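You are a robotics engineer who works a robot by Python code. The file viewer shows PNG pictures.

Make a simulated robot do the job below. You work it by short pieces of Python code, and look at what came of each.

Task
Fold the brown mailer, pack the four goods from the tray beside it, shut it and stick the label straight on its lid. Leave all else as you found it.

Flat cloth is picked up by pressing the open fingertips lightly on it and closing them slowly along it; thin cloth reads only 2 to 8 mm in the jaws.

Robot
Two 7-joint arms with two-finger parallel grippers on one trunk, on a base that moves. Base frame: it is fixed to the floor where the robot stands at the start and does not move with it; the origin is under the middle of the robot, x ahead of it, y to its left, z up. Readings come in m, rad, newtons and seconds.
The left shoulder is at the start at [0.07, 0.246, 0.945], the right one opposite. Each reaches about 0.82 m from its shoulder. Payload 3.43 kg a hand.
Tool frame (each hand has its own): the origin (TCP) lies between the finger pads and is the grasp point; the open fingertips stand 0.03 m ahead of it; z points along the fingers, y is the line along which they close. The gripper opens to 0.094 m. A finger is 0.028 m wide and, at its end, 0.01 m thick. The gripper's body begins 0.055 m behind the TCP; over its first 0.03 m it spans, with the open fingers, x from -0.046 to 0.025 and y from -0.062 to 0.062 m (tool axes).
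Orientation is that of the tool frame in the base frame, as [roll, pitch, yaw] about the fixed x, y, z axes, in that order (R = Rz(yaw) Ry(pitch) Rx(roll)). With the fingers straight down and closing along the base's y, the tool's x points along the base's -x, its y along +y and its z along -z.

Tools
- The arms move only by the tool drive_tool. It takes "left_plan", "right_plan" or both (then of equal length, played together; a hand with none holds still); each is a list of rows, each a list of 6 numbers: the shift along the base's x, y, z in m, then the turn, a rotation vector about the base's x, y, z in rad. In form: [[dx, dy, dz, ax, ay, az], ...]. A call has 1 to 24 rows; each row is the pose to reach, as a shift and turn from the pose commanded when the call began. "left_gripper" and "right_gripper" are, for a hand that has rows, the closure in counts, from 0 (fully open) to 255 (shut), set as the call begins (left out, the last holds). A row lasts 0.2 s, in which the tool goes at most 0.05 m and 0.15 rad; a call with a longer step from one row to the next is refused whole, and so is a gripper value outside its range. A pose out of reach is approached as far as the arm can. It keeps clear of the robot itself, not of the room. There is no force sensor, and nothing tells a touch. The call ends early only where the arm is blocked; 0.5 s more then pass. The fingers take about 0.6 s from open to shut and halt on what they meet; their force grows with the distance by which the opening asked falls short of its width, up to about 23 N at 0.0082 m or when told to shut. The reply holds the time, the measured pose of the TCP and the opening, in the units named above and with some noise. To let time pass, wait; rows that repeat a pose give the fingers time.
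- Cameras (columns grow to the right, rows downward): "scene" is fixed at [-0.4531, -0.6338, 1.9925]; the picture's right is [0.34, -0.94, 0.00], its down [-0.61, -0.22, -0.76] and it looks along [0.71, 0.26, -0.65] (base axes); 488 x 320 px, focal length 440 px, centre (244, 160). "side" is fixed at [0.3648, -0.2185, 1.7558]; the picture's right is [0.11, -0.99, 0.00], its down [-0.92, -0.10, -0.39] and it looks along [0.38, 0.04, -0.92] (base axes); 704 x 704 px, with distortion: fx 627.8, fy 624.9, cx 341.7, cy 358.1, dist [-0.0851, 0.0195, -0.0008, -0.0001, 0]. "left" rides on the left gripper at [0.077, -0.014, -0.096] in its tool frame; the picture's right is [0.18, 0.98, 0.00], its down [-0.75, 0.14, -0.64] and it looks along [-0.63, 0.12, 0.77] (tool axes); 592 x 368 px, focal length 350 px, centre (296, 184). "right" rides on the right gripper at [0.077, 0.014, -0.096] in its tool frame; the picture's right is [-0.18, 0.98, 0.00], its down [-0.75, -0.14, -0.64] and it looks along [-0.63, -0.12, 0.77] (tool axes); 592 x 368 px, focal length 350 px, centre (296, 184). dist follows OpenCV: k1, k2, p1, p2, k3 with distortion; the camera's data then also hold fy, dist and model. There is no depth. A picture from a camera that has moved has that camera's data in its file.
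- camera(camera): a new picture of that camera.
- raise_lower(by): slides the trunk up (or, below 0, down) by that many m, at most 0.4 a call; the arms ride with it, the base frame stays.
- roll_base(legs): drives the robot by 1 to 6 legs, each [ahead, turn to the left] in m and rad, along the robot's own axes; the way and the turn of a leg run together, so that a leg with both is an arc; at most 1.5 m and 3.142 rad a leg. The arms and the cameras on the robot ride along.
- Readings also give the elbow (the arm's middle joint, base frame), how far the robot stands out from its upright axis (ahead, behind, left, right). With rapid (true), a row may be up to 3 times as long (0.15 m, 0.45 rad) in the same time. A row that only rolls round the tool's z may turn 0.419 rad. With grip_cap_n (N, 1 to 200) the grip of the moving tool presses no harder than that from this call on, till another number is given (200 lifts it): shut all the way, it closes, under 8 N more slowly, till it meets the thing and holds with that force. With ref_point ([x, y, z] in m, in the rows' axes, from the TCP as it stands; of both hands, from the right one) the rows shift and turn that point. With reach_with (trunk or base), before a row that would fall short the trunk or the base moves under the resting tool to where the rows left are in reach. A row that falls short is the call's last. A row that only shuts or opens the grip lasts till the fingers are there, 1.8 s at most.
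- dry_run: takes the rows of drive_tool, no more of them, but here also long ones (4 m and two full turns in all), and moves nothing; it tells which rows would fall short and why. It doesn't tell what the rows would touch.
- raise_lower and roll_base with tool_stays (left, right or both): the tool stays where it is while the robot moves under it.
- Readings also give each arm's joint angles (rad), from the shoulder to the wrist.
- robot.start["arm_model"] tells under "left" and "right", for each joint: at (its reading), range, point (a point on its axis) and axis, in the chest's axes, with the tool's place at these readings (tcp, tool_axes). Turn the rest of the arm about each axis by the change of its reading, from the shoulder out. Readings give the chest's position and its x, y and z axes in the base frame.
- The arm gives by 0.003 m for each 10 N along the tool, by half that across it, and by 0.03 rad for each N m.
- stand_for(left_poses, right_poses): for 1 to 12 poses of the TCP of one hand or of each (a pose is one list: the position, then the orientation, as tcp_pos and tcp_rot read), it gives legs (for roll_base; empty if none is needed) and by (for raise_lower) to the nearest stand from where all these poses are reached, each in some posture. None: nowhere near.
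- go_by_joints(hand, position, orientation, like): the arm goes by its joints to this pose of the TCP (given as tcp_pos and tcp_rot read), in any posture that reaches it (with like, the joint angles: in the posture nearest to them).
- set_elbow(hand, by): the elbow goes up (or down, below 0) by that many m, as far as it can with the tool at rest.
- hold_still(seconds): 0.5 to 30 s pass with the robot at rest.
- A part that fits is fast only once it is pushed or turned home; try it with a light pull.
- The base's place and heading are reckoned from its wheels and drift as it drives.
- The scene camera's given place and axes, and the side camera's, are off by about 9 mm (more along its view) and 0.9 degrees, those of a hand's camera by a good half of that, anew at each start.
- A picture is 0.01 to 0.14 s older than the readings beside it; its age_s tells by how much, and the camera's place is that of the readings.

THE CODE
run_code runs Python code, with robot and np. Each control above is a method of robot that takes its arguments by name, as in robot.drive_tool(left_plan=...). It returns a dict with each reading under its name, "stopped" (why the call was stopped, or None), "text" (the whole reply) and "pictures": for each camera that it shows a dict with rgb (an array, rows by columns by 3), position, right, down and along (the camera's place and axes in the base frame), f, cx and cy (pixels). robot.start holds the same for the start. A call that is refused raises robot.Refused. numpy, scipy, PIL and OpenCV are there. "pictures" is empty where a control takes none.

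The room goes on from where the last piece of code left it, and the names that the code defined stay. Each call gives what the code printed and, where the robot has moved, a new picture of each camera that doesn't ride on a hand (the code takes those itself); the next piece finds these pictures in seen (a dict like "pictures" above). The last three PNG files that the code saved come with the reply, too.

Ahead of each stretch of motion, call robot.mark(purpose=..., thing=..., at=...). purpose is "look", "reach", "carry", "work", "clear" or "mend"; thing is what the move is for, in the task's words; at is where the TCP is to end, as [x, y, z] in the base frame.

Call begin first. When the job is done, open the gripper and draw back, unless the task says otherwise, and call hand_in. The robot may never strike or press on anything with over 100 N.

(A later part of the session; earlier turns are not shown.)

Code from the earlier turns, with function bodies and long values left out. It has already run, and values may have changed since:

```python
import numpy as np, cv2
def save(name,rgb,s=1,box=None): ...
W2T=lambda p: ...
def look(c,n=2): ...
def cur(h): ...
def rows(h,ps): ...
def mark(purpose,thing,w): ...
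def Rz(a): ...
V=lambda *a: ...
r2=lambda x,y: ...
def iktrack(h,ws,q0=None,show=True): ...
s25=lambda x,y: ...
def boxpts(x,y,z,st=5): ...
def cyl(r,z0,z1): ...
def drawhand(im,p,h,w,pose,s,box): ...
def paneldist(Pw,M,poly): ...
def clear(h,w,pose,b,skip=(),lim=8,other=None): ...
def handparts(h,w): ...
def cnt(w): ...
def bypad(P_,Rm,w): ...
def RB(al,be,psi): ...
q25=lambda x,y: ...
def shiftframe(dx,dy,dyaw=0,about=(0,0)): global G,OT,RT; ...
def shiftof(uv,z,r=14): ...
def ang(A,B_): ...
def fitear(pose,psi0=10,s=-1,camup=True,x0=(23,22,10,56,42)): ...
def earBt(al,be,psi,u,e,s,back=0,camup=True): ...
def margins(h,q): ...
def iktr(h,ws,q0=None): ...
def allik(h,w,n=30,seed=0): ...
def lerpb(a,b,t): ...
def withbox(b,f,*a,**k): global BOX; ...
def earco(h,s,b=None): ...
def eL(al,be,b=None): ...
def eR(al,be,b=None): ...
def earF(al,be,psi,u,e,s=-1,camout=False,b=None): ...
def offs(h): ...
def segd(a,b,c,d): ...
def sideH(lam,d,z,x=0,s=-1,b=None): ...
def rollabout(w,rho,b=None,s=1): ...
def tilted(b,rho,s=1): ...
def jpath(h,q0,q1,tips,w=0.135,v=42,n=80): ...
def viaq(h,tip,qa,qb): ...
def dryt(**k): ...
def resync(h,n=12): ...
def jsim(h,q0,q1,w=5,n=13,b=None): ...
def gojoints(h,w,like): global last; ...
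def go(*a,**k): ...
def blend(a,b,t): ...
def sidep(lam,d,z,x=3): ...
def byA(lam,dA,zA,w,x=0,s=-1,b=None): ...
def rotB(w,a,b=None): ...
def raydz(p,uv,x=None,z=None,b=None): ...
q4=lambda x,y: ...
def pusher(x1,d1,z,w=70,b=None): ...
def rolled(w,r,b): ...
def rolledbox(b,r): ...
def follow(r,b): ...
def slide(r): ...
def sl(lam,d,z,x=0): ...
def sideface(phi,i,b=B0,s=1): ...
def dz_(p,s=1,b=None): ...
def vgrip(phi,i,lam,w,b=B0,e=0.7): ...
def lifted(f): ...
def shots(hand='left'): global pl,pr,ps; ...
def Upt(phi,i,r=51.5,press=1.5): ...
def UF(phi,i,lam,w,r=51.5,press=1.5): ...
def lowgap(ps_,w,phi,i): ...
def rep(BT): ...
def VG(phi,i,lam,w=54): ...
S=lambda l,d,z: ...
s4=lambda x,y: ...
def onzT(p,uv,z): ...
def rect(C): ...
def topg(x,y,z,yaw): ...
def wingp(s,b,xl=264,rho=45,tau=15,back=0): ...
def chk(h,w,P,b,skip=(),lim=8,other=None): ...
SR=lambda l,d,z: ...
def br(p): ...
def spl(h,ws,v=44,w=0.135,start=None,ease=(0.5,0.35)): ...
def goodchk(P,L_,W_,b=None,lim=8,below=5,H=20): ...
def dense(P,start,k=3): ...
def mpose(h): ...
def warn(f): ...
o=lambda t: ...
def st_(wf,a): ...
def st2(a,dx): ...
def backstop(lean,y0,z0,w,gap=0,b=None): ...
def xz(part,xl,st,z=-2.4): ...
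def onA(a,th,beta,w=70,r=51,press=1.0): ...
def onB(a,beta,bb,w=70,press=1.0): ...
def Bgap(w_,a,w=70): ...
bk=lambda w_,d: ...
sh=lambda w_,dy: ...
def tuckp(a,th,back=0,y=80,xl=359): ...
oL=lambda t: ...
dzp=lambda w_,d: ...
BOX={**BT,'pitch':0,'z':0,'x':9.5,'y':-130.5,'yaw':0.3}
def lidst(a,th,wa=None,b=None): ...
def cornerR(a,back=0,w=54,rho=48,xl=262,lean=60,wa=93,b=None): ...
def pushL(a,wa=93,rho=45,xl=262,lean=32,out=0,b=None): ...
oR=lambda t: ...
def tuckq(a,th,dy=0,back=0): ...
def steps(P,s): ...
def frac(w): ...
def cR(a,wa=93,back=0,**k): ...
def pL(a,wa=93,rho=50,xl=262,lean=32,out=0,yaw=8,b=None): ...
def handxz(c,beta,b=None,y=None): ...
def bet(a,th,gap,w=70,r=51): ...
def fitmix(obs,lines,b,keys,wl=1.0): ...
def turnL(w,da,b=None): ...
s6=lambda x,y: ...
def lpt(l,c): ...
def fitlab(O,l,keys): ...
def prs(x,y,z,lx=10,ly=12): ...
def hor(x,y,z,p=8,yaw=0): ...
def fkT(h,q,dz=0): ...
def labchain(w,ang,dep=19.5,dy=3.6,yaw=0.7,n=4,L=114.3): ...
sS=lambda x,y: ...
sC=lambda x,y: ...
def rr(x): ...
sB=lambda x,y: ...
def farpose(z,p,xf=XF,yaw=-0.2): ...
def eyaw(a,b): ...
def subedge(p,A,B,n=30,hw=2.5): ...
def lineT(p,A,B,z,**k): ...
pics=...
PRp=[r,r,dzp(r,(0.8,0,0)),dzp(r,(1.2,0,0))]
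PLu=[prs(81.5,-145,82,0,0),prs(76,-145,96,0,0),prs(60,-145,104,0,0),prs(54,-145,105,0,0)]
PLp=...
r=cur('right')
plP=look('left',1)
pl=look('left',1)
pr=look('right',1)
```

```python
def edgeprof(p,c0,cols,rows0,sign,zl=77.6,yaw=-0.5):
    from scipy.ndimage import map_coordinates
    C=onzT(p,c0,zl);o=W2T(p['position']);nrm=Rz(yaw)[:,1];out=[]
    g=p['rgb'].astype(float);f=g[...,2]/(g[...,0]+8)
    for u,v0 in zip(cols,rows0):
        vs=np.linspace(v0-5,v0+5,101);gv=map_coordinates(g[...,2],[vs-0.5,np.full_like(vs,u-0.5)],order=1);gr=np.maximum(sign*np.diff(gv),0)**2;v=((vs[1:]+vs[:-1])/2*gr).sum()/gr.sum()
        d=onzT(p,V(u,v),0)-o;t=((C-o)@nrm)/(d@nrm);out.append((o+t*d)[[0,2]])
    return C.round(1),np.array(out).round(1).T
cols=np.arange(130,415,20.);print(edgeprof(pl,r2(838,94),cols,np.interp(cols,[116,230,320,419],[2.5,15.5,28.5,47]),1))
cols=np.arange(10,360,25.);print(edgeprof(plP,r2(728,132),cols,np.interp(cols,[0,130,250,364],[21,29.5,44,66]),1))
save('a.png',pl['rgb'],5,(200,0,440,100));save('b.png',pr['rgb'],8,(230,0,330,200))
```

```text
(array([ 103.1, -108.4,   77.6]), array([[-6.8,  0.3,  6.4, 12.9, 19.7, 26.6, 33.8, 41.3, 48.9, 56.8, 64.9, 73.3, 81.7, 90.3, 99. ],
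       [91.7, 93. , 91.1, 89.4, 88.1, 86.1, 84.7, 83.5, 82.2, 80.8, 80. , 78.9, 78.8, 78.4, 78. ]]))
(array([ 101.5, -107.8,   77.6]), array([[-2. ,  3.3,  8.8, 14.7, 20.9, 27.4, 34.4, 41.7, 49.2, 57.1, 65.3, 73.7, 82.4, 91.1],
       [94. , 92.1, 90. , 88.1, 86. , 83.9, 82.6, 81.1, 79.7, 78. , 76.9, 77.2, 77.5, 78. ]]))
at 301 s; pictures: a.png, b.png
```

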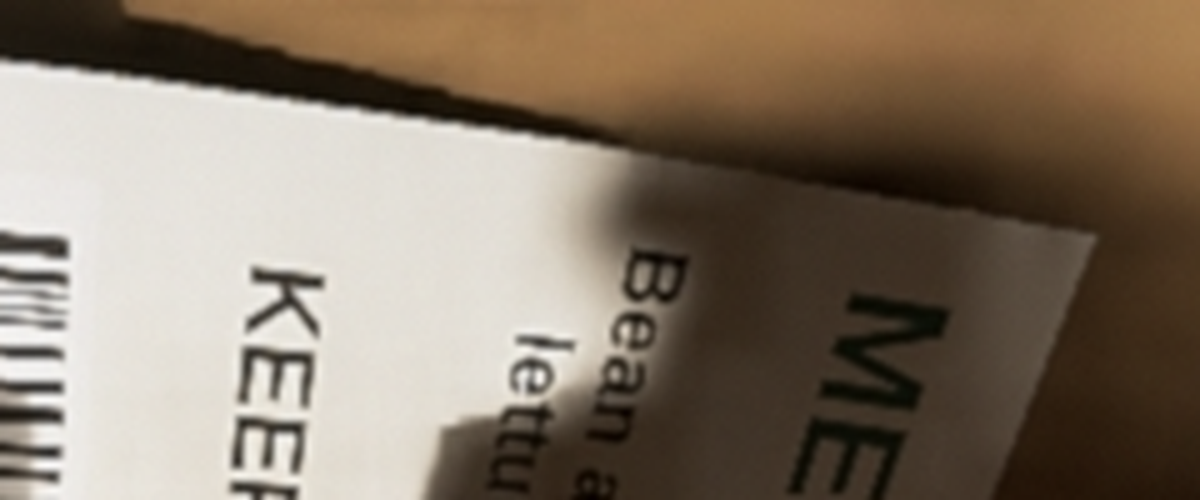

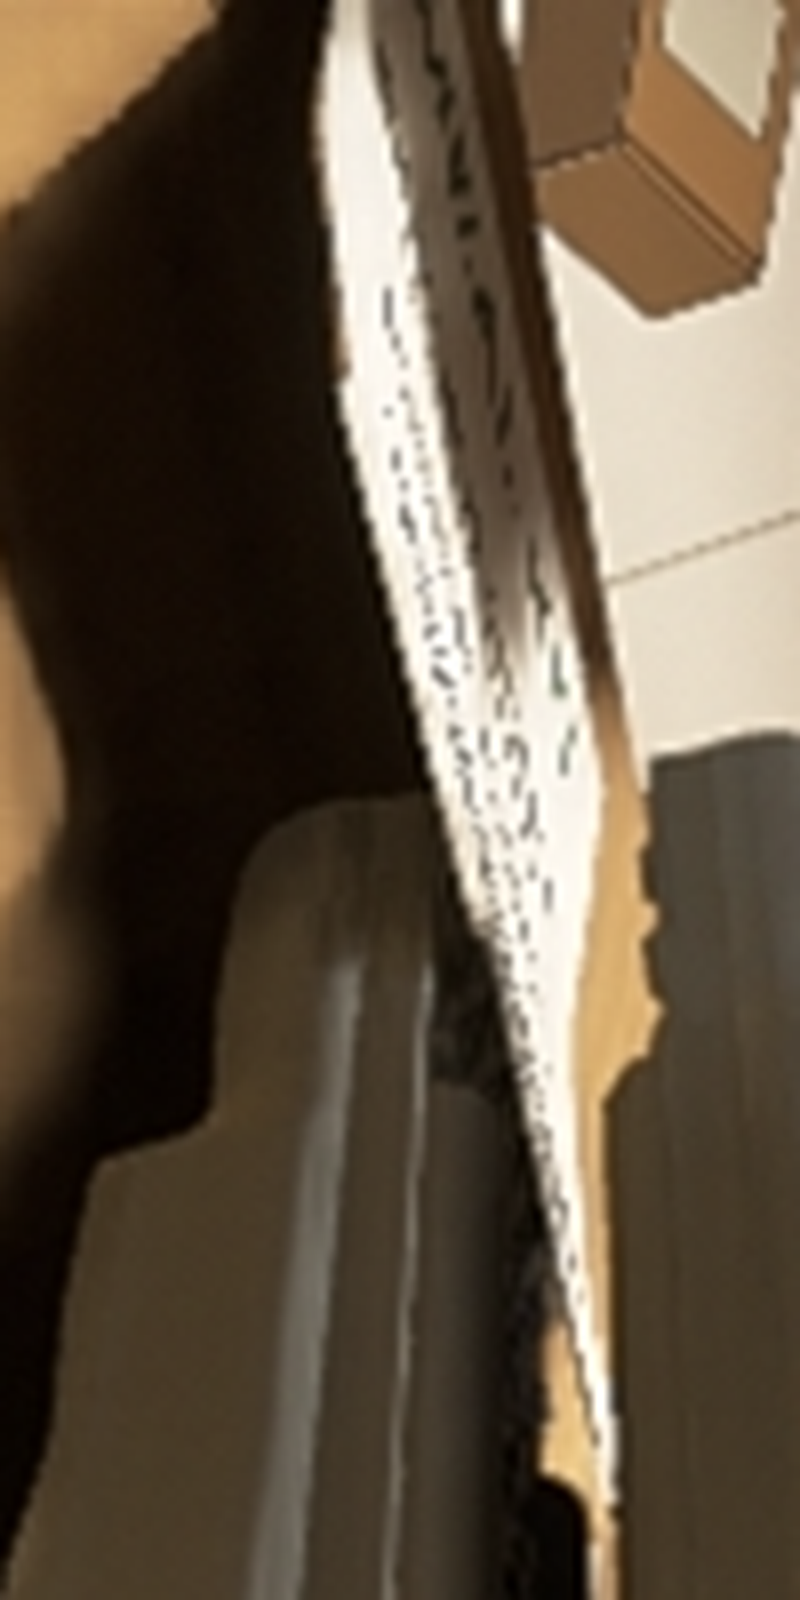

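```python
PLm=[prs(49,-145,96,0,0),prs(46,-145,86,0,0),prs(46,-145,80,0,0),prs(46,-145,75.5,0,0),prs(46,-145,72.3,0,0),prs(46,-145,72.3,0,0),prs(46,-145,72.3,0,0)]
print(clear('left',10,PLm[-1],BOX,skip=('lid',),other=('right',9,cur('right'))))
mark('work','label on the lid',PLm[-1])
go(left=PLm,right=[cur('right')])
plP=look('left',1);save('c.png',plP['rgb'],2)
PLu=[prs(46,-145,80,0,0),prs(44,-145,92,0,0),prs(41,-145,100,0,0)]
go(left=PLu,right=[cur('right')])
ps=look('side',2);pl=look('left',1);pr=look('right',1);pics()
```

```text
['other hand 17']
left tip [  47.3 -145.9   76.4] off [ 1.3 -0.9  4.1] rot off [-0.1 -0.5 -0.6] w 0.0096 q [1.946, -0.187, 0.963, 0.955, -0.41, -1.536, -0.216] elbow [-172.  100.  368.]
right tip [   5.8 -145.8   94.1] off [-1.6  1.9 -0.4] rot off [-0.1 -0.   0.1] w 0.0087 q [1.642, 0.525, 0.977, 2.26, -0.827, 2.129, -0.239] elbow [-173. -437.  281.]
t 302.2
left tip [  39.3 -145.3  100.9] off [-1.7 -0.3  0.9] rot off [ 0.2 -0.3 -0.6] w 0.0097 q [1.988, -0.157, 1.011, 0.998, -0.403, -1.587, -0.171] elbow [-173.  109.  380.]
right tip [   6.2 -145.9   93.7] off [-1.2  1.9 -0.8] rot off [0.1 0.1 0.1] w 0.0084 q [1.641, 0.524, 0.976, 2.258, -0.831, 2.131, -0.237] elbow [-171. -438.  283.]
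t 303.6
at 304 s; pictures: scene, side, c.png, a.png, b.png
```

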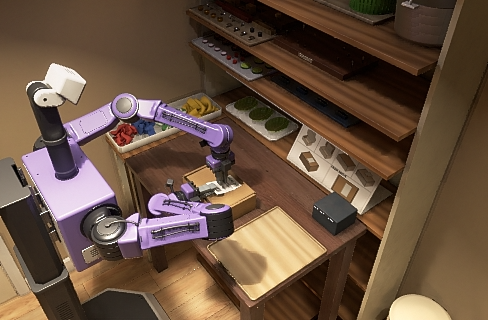

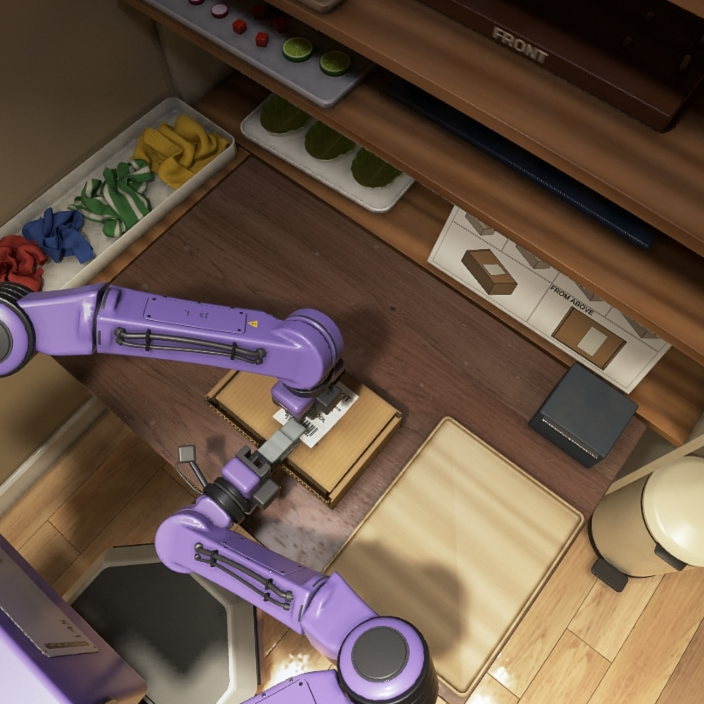

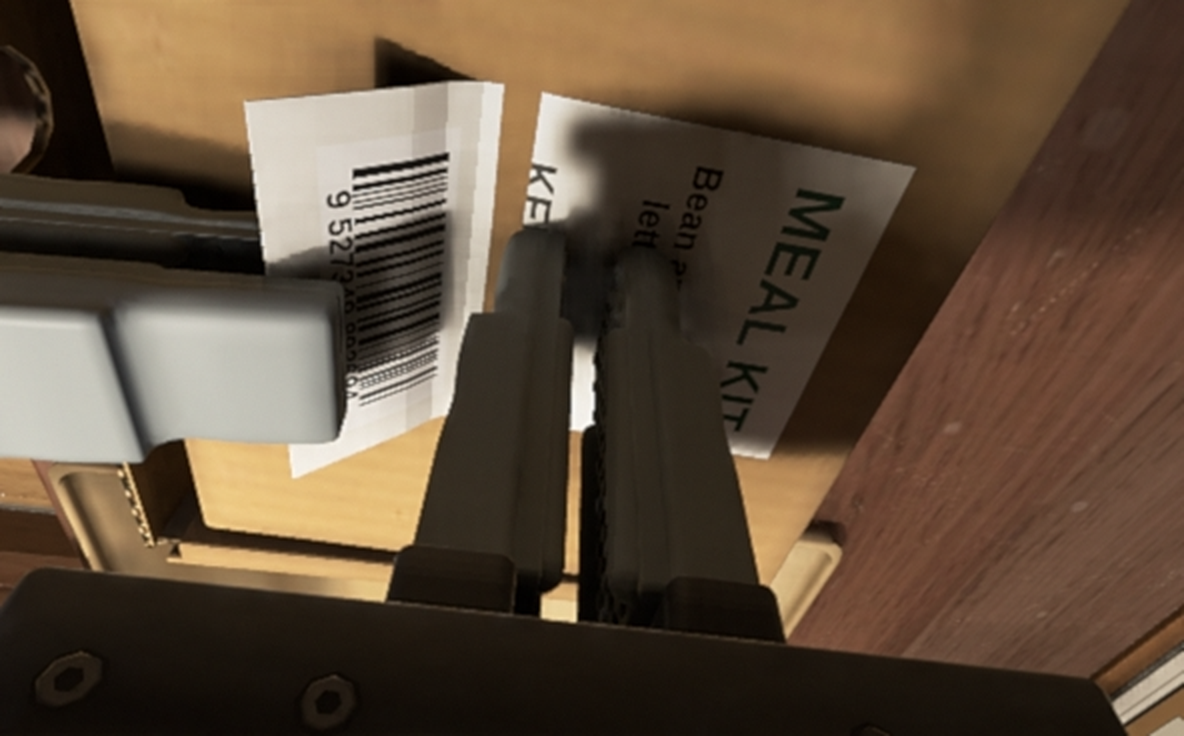

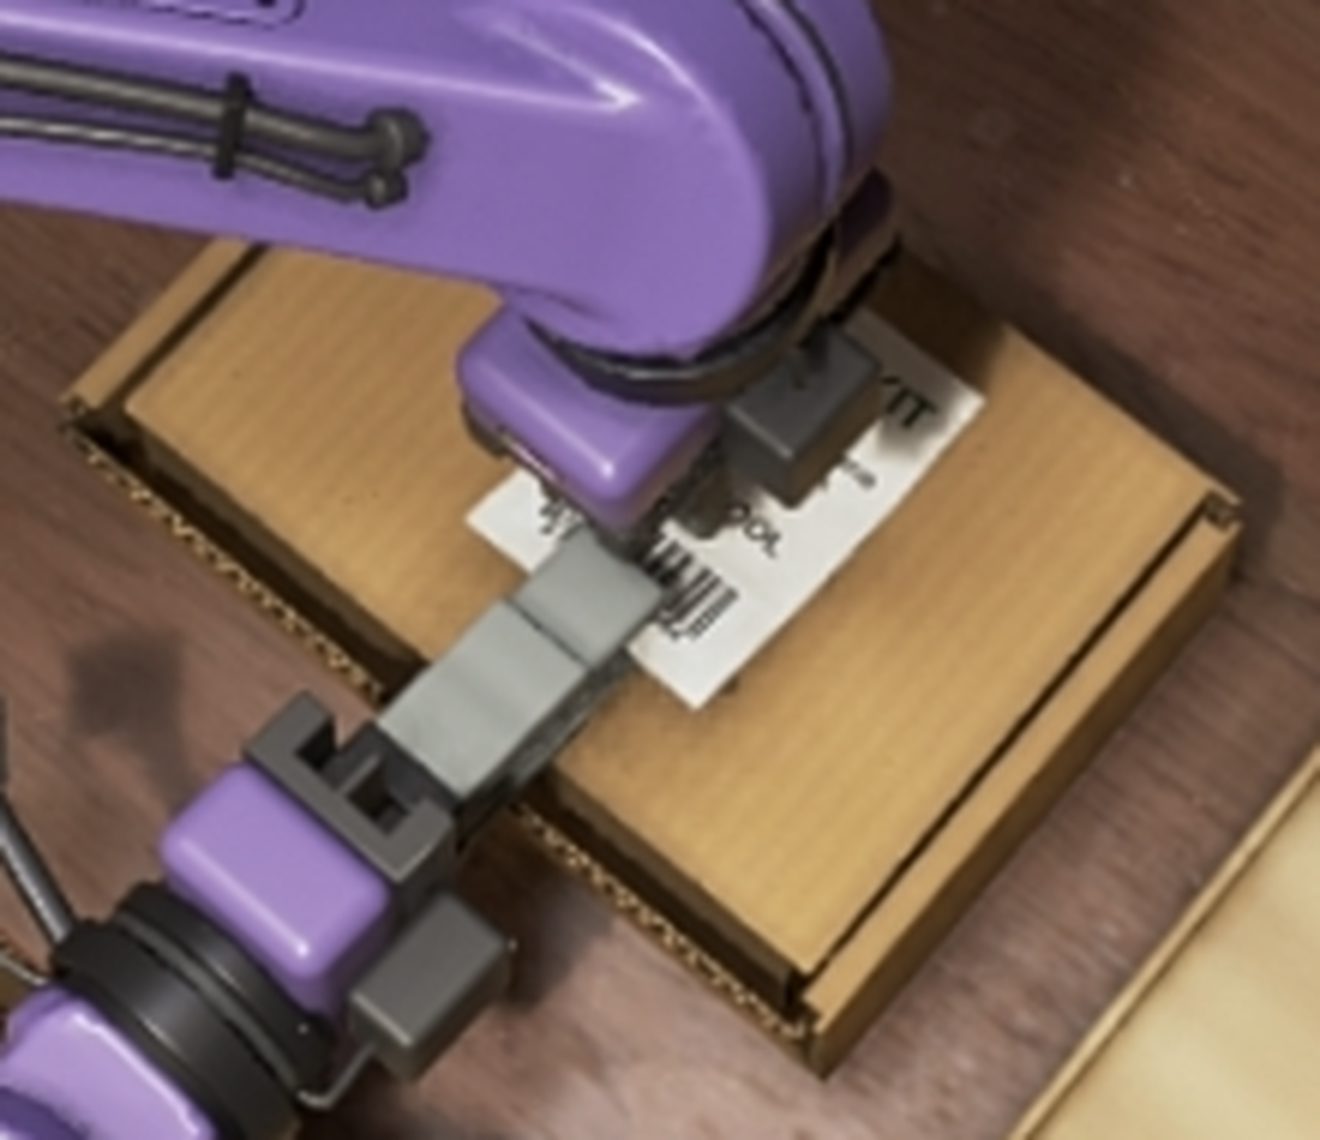

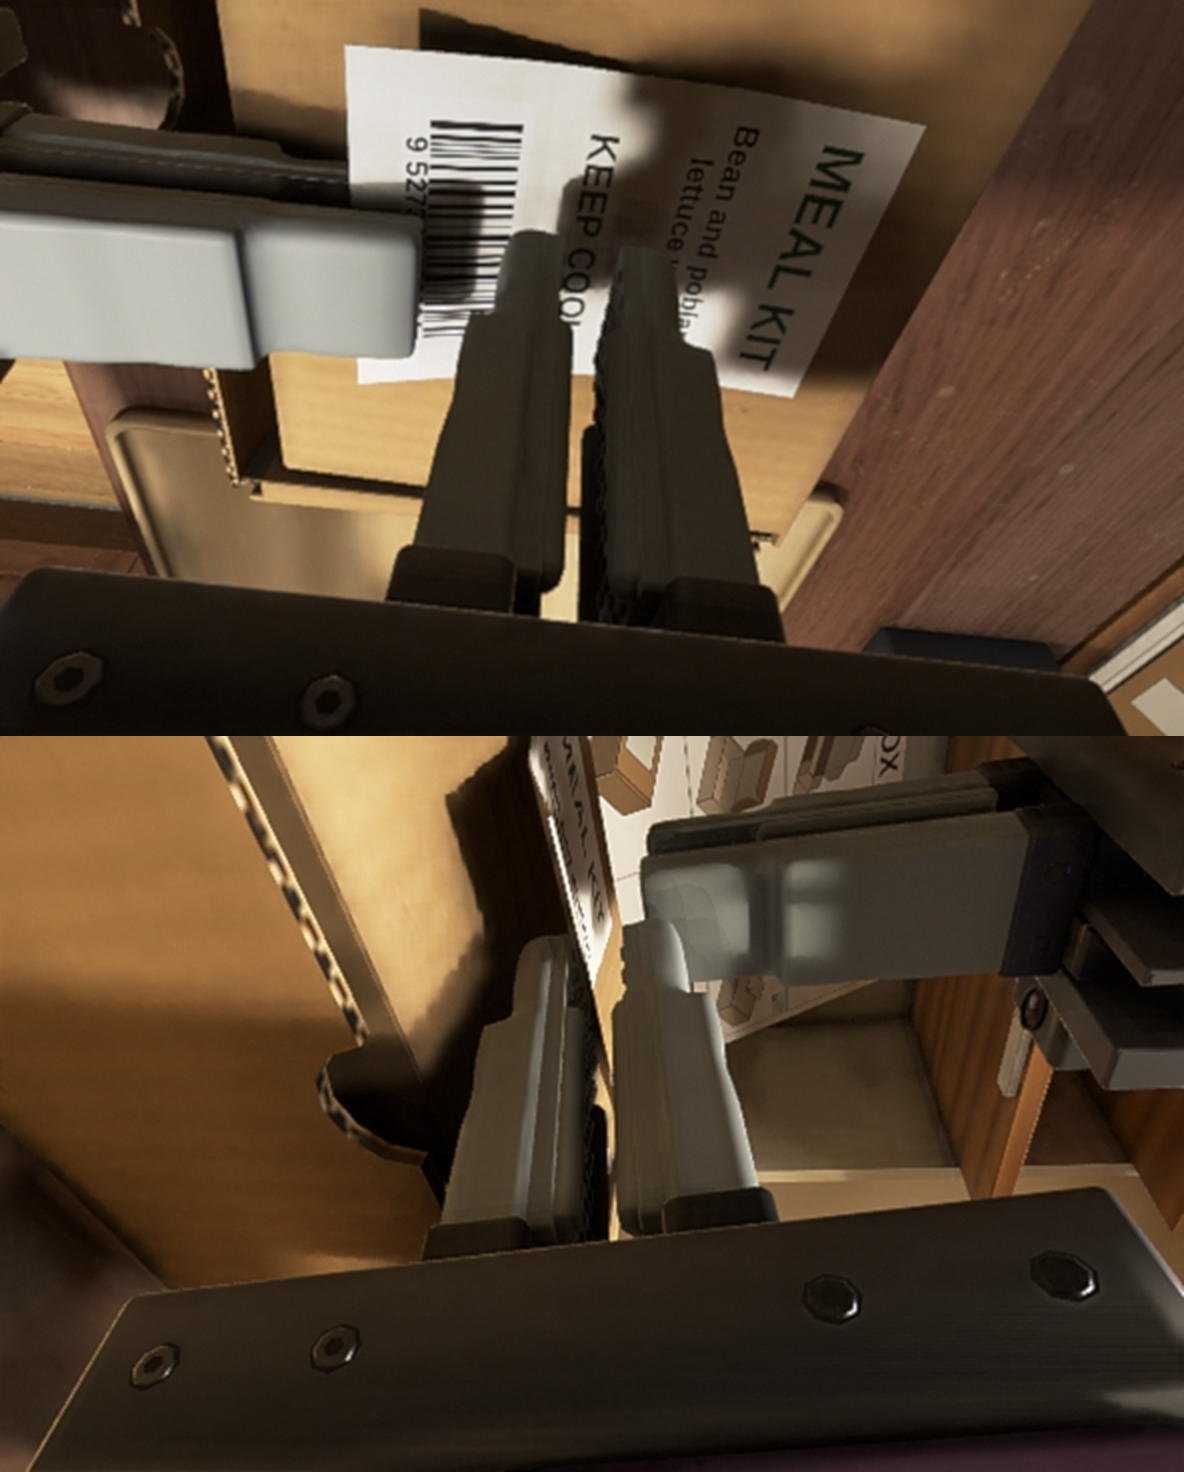

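```python
cols=np.arange(180,460,18.);print(edgeprof(pl,r2(925,127),cols,np.interp(cols,[173,255,320,390,462],[22.5,28.5,36.5,48,63.5]),1))
print('pressed: far',lineT(plP,r2(915,168),r2(768,458),77.6),'back',lineT(plP,r2(1128,0),r2(830,470),79),'front',lineT(plP,r2(72,0),r2(112,165),75,hw=1.5))
print('now: far',lineT(pl,r2(925,127),r2(795,397),77.6),'back',lineT(pl,r2(1092,0),r2(815,480),79),'front',lineT(pl,r2(216,0),r2(234,120),75,hw=1.5))
print([onzT(ps,sB(*u),z).round(1) for u,z in(((122,402),75.5),((806,976),75.5),((1212,497),79))],onzT(ps,sB(985,397),78.8),onzT(ps,sB(466,518),95),onzT(ps,sB(696,710),95))
save('a.png',pl['rgb'],4,(160,0,480,220))
```

```text
(array([ 106.7, -107.2,   77.6]), array([[ -4.1,   1.5,   7.2,  13.3,  19.6,  26.1,  33. ,  40. ,  47.2,  54.7,  62.3,  70. ,  77.8,  85.6,  93.4, 101.5],
       [ 94.7,  92.9,  90.2,  88.4,  86.1,  83.9,  82.1,  81.2,  79.9,  78. ,  77. ,  76.1,  76.1,  76.3,  76.6,  76.5]]))
pressed: far (array([ 102. , -143.3,   77.6]), -0.25) back (array([ 120.2, -122.7,   79. ]), -1.43) front (array([ -39.9, -120.3,   75. ]), -0.87)
now: far (array([ 107. , -141.5,   77.6]), 0.06) back (array([ 125.5, -134.3,   79. ]), 0.35) front (array([ -35.6, -120.1,   75. ]), 0.14)
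[array([-35.2, -10.9,  75.5]), array([ -37.5, -242.9,   75.5]), array([ 121.7, -245.1,   79. ])] [ 106.35 -183.37   78.8 ] [  -5.48 -106.52   95.  ] [  -6.74 -182.91   95.  ]
at 304 s; pictures: a.png
```

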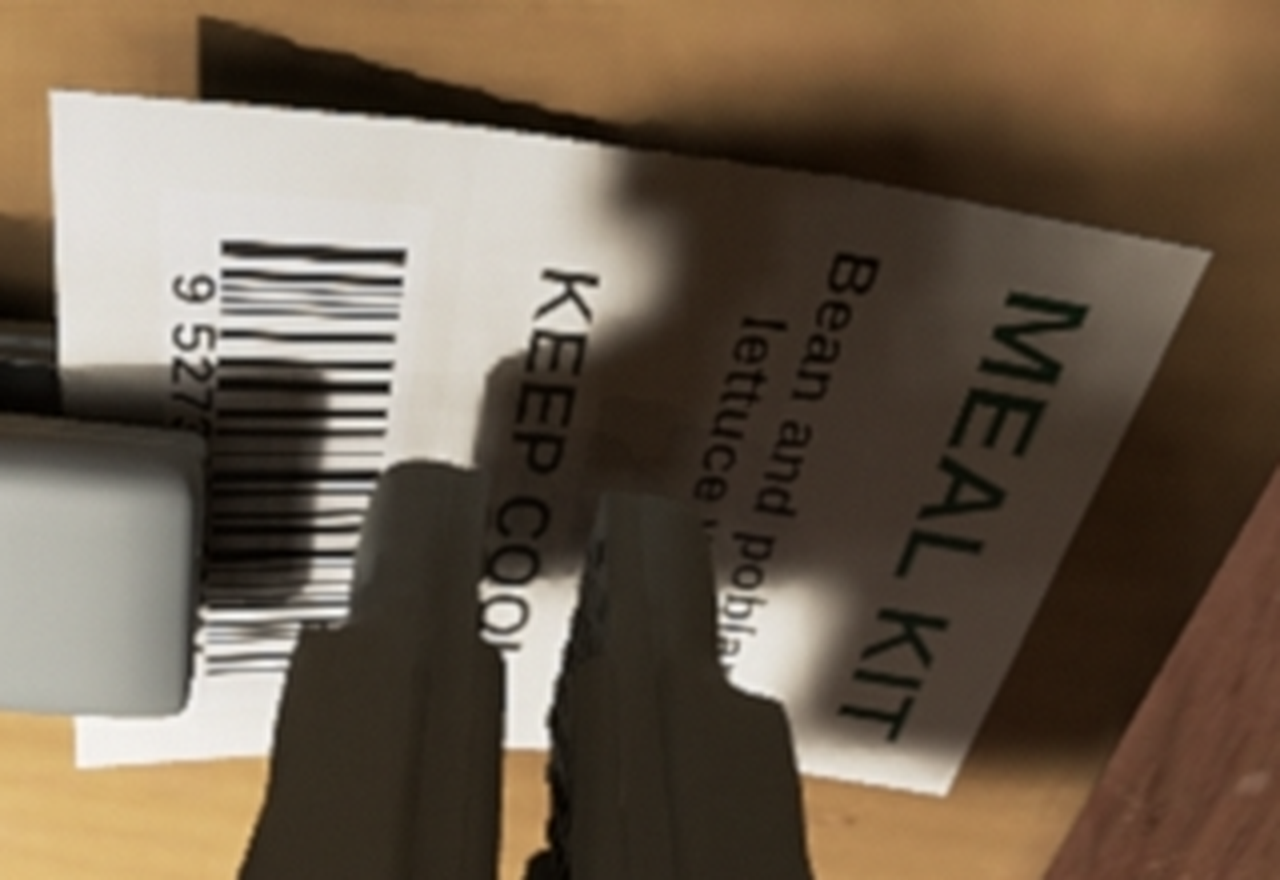

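```python
r=cur('right');PRu=[dzp(r,(0,0,3)),dzp(r,(0.5,0,8))]
mark('work','label on the lid',PRu[-1])
go(right=PRu)
ps=look('side',2);pl=look('left',1);pr=look('right',1);pics()
```

```text
left tip [  39.4 -145.1  100.8] off [-1.6 -0.1  0.8] rot off [ 0.2 -0.3 -0.6] w 0.0097 q [1.988, -0.157, 1.011, 0.998, -0.403, -1.587, -0.171] elbow [-173.  109.  380.]
right tip [   7.  -146.6  102.1] off [-0.9  1.2 -0.4] rot off [0.1 0.1 0.1] w 0.0084 q [1.655, 0.527, 0.988, 2.269, -0.813, 2.131, -0.246] elbow [-173. -440.  287.]
t 304.7
at 305 s; pictures: scene, side, a.png, b.png
```

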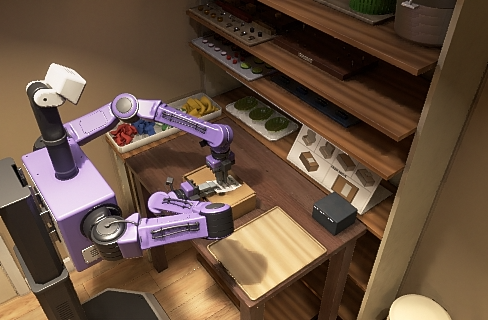

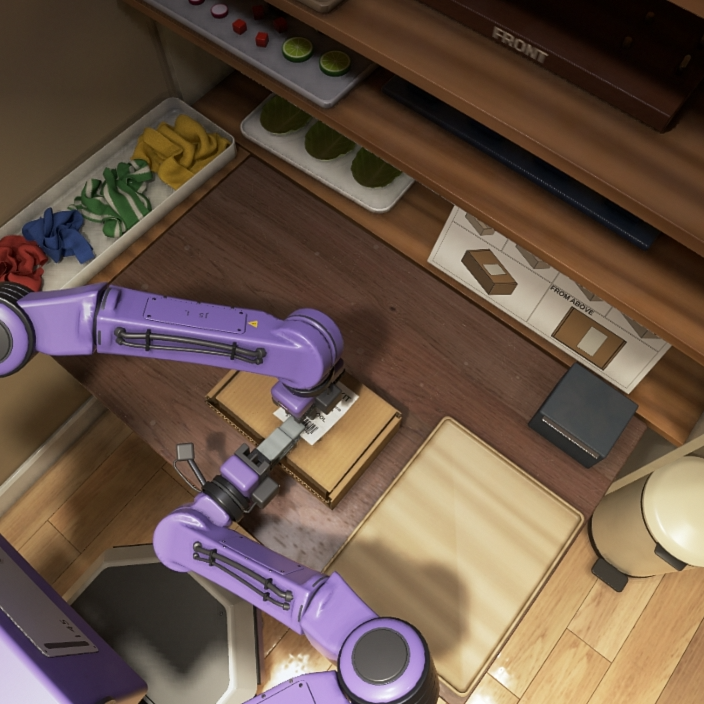

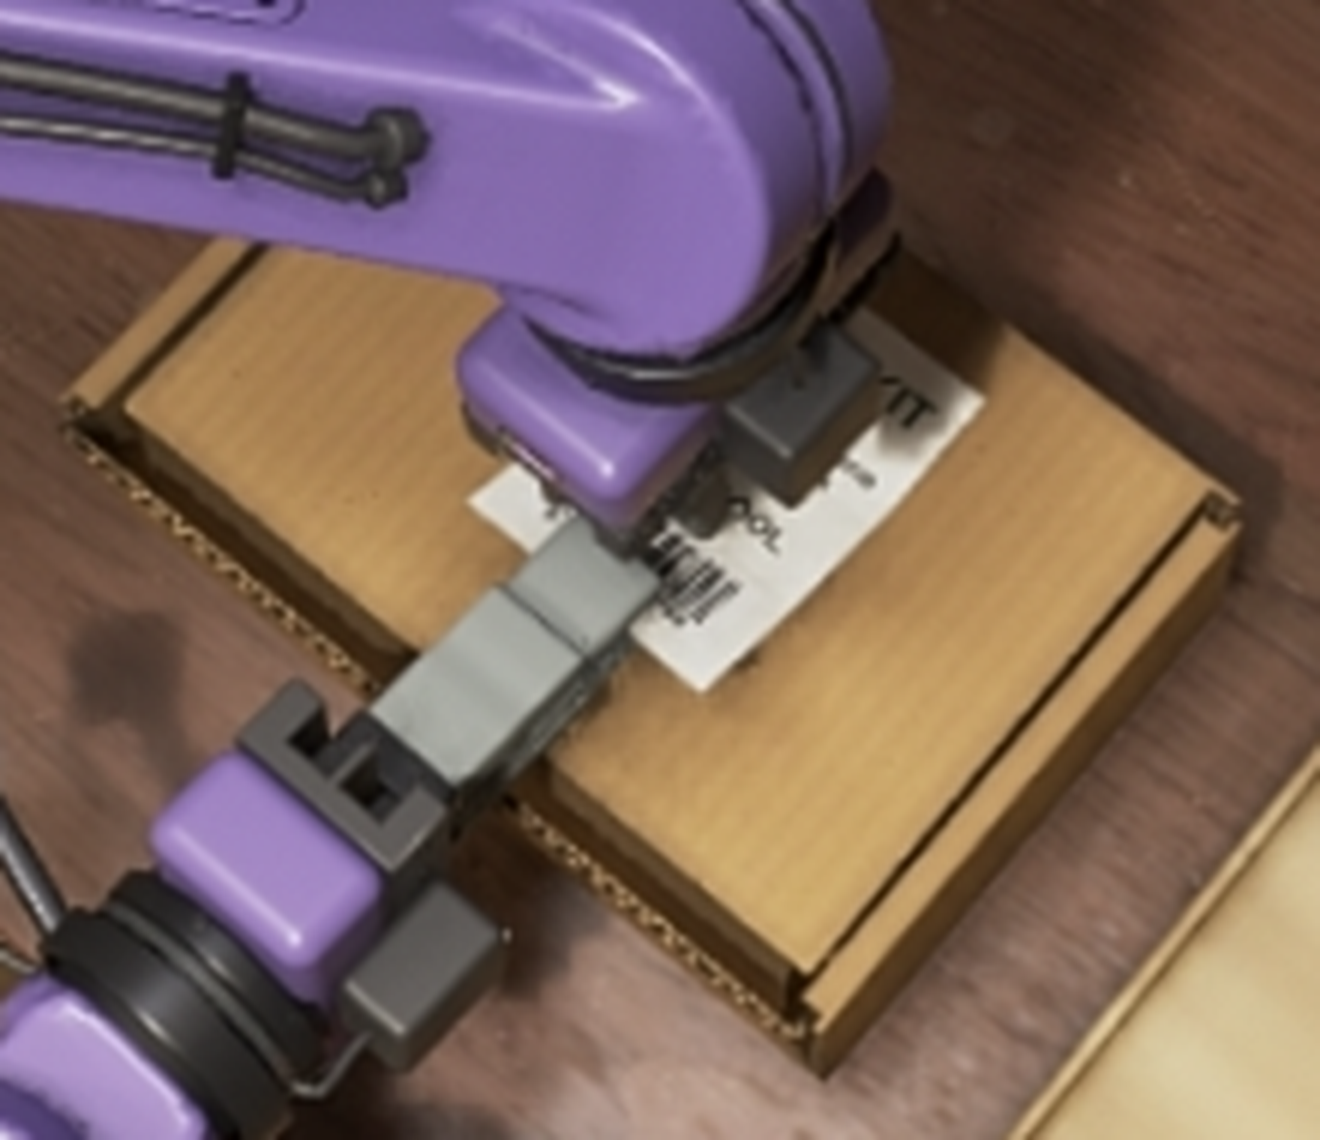

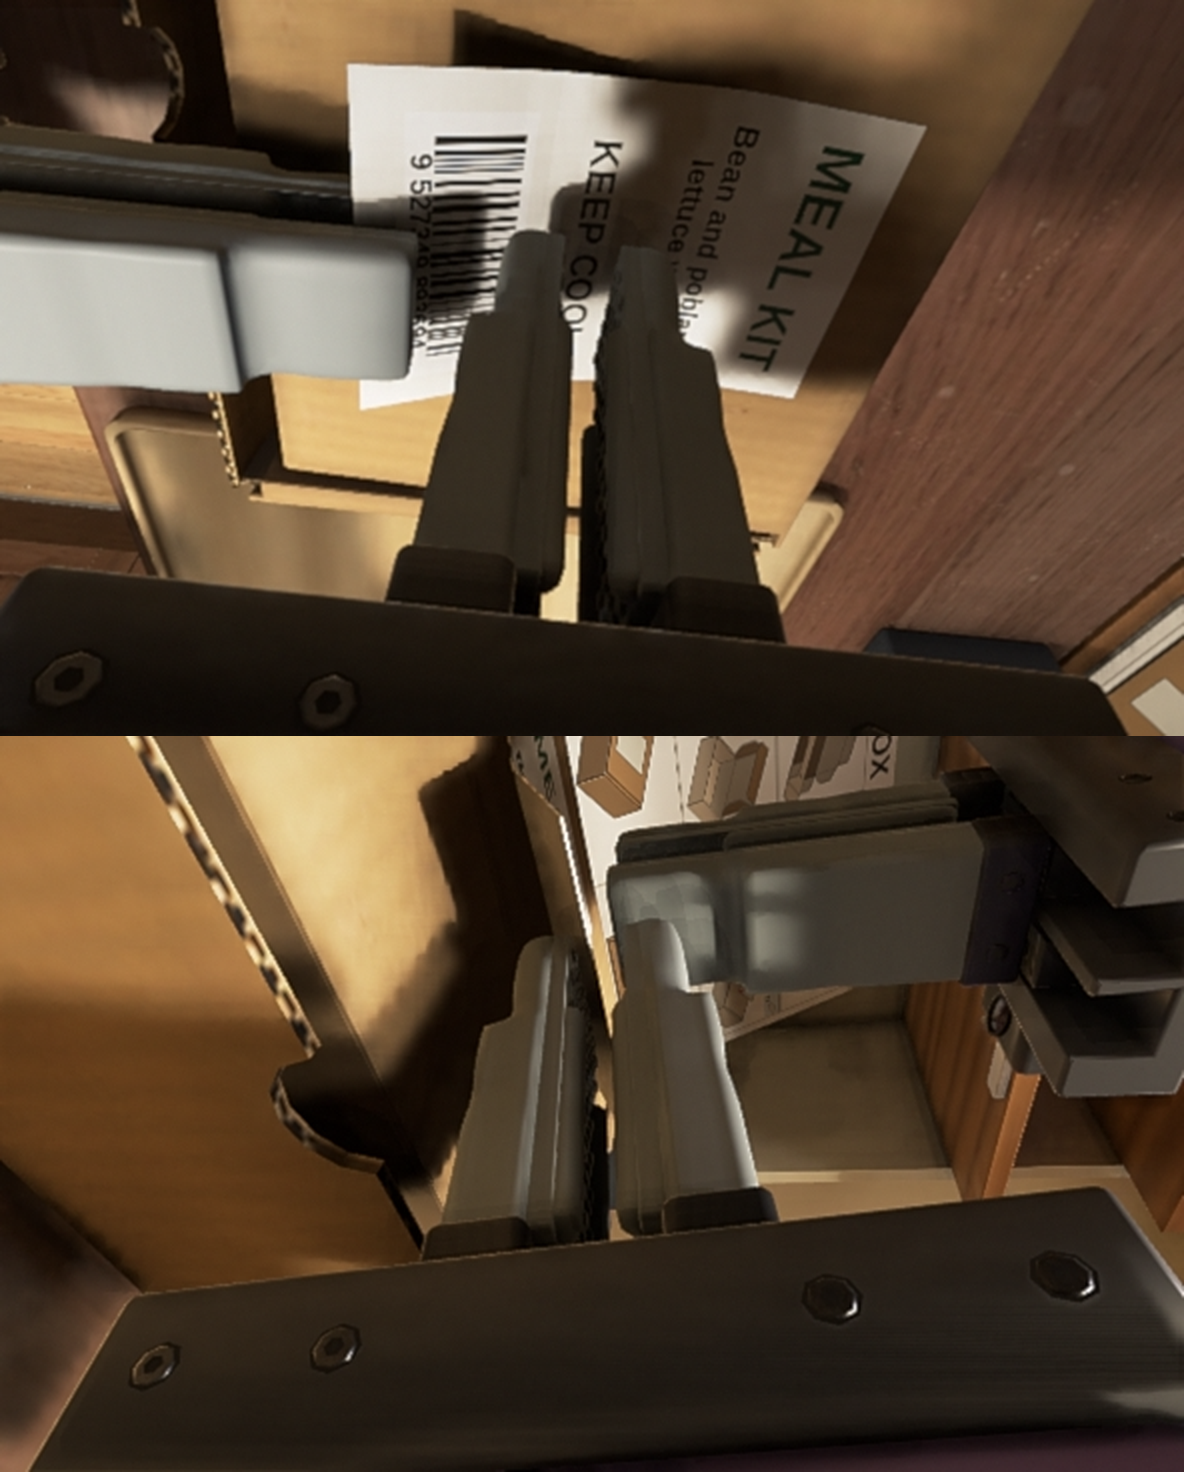

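```python
BOX.update(x=36.3)
r=cur('right');wOut=hor(45,-370,190,20)
PRo=[dzp(bk(r,7),(0,0,-2)),dzp(bk(r,24),(0,0,-3))]
PRo+=spl('right',[hor(-20,-190,118,9),hor(5,-290,160,15),wOut],start=PRo[-1],v=42,ease=(0.7,0.35))
l=cur('left')
def dab(x,zs): return [prs(x,-145,z,0,0) for z in zs]
PLd=[l,l,prs(43,-145,98,0,0),prs(48,-145,90,0,0)]+dab(49.5,(81,75.5,72.3,72.3,72.3,72.3,80))+[prs(42,-145,89,0,0),prs(22,-145,91,0,0),prs(12,-145,84,0,0)]+dab(11.5,(77.5,73.5,71,71,71,71))
E,Q,EL,WR=iktr('right',PRo);print((E*1000).round(0),Q[:,3].max(),Q[-1].round(2),len(PRo),len(PLd))
s=warn(lambda:chk('right',9,PRo,BOX,lim=6))
for i in range(len(PLd)):
    c=clear('left',10,PLd[i],BOX,skip=('lid',),lim=6,other=('right',9,PRo[min(i,len(PRo)-1)]))
    if c: print(i,c)
```

```text
[ 0.  0.  0.  0. 12. 18. 16.  4.  0.  0.] 2.5062699999999998 [ 2.22  1.56  0.86  2.42  0.09  1.05 -0.51] 10 20
0 ['other hand 18']
1 ['other hand 35']
2 ['other hand 40']
3 ['other hand 49']
at 305 s; pictures: none, as the robot has not moved
```

```python
wOut=hor(95,-385,175,22,-8)
PRo=[dzp(bk(r,7),(0,0,-1)),dzp(bk(r,17),(0,0,-1))]
PRo+=spl('right',[hor(-8,-200,108,8,-12),hor(35,-290,128,12,-16),wOut],start=PRo[-1],v=42,ease=(0.6,0.35))
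E,Q,EL,WR=iktr('right',dense(PRo,r,2));print((E*1000).round(0),Q[:,3].max(),Q[:,5].max(),Q[-1].round(2),len(PRo),len(PLd))
s=warn(lambda:chk('right',9,PRo,BOX,lim=6))
for i in range(len(PLd)):
    c=clear('left',10,PLd[i],BOX,skip=('lid',),lim=6,other=('right',9,PRo[min(i,len(PRo)-1)]))
    if c: print(i,c)
print(robot.dry_run(right_plan=rows('right',PRo))['text'][:600])
```

```text
[0. 0. 0. 0. 0. 0. 0. 0. 0. 0. 0. 0. 0. 0. 0. 0. 0. 0. 0. 0.] 2.3721340270982956 2.4381323823506933 [ 1.9   1.35  1.14  2.23  0.05  1.18 -0.42] 10 20
0 ['other hand 18']
1 ['other hand 28']
2 ['other hand 28']
3 ['other hand 45']
6 ['other hand 49']
every row is in reach
at 305 s; pictures: scene, side
```

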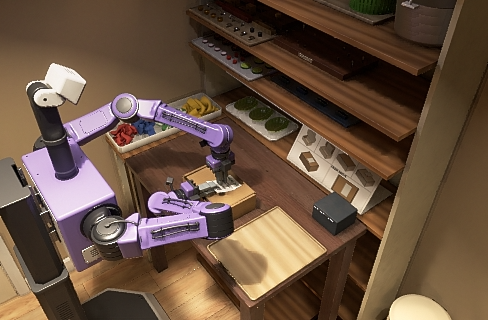

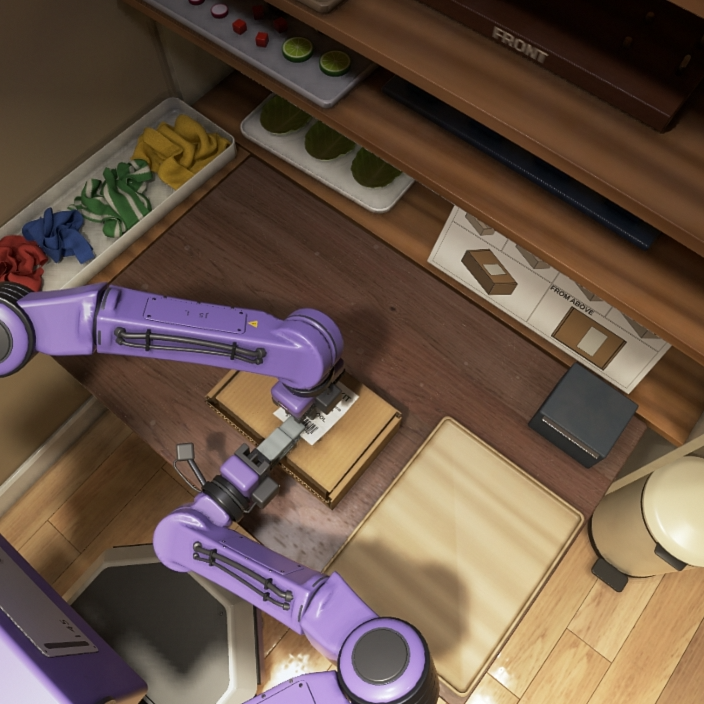

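```python
mark('clear','label',PRo[-1])
go(left=PLd[:2],right=PRo[:2],quiet=True)
mark('work','label on the lid',PLd[-1])
go(left=PLd[2:],right=PRo[2:],rg=cnt(20))
ps=look('side',2);pl=look('left',1);pr=look('right',1);pics()
```

```text
left tip [  13.8 -146.7   75.5] off [ 2.3 -1.7  4.5] rot off [ 0.2 -0.7 -0.6] w 0.0097 q [2.009, -0.122, 0.991, 1.171, -0.475, -1.456, -0.127] elbow [-173.  117.  387.]
right tip [  93.9 -382.3  175.4] off [-1.1  2.7  0.4] rot off [ 0.2 -0.2 -0.1] w 0.0199 q [1.892, 1.34, 1.152, 2.232, 0.037, 1.19, -0.412] elbow [-340. -590.  300.]
t 309.5
at 310 s; pictures: scene, side, a.png, b.png
```

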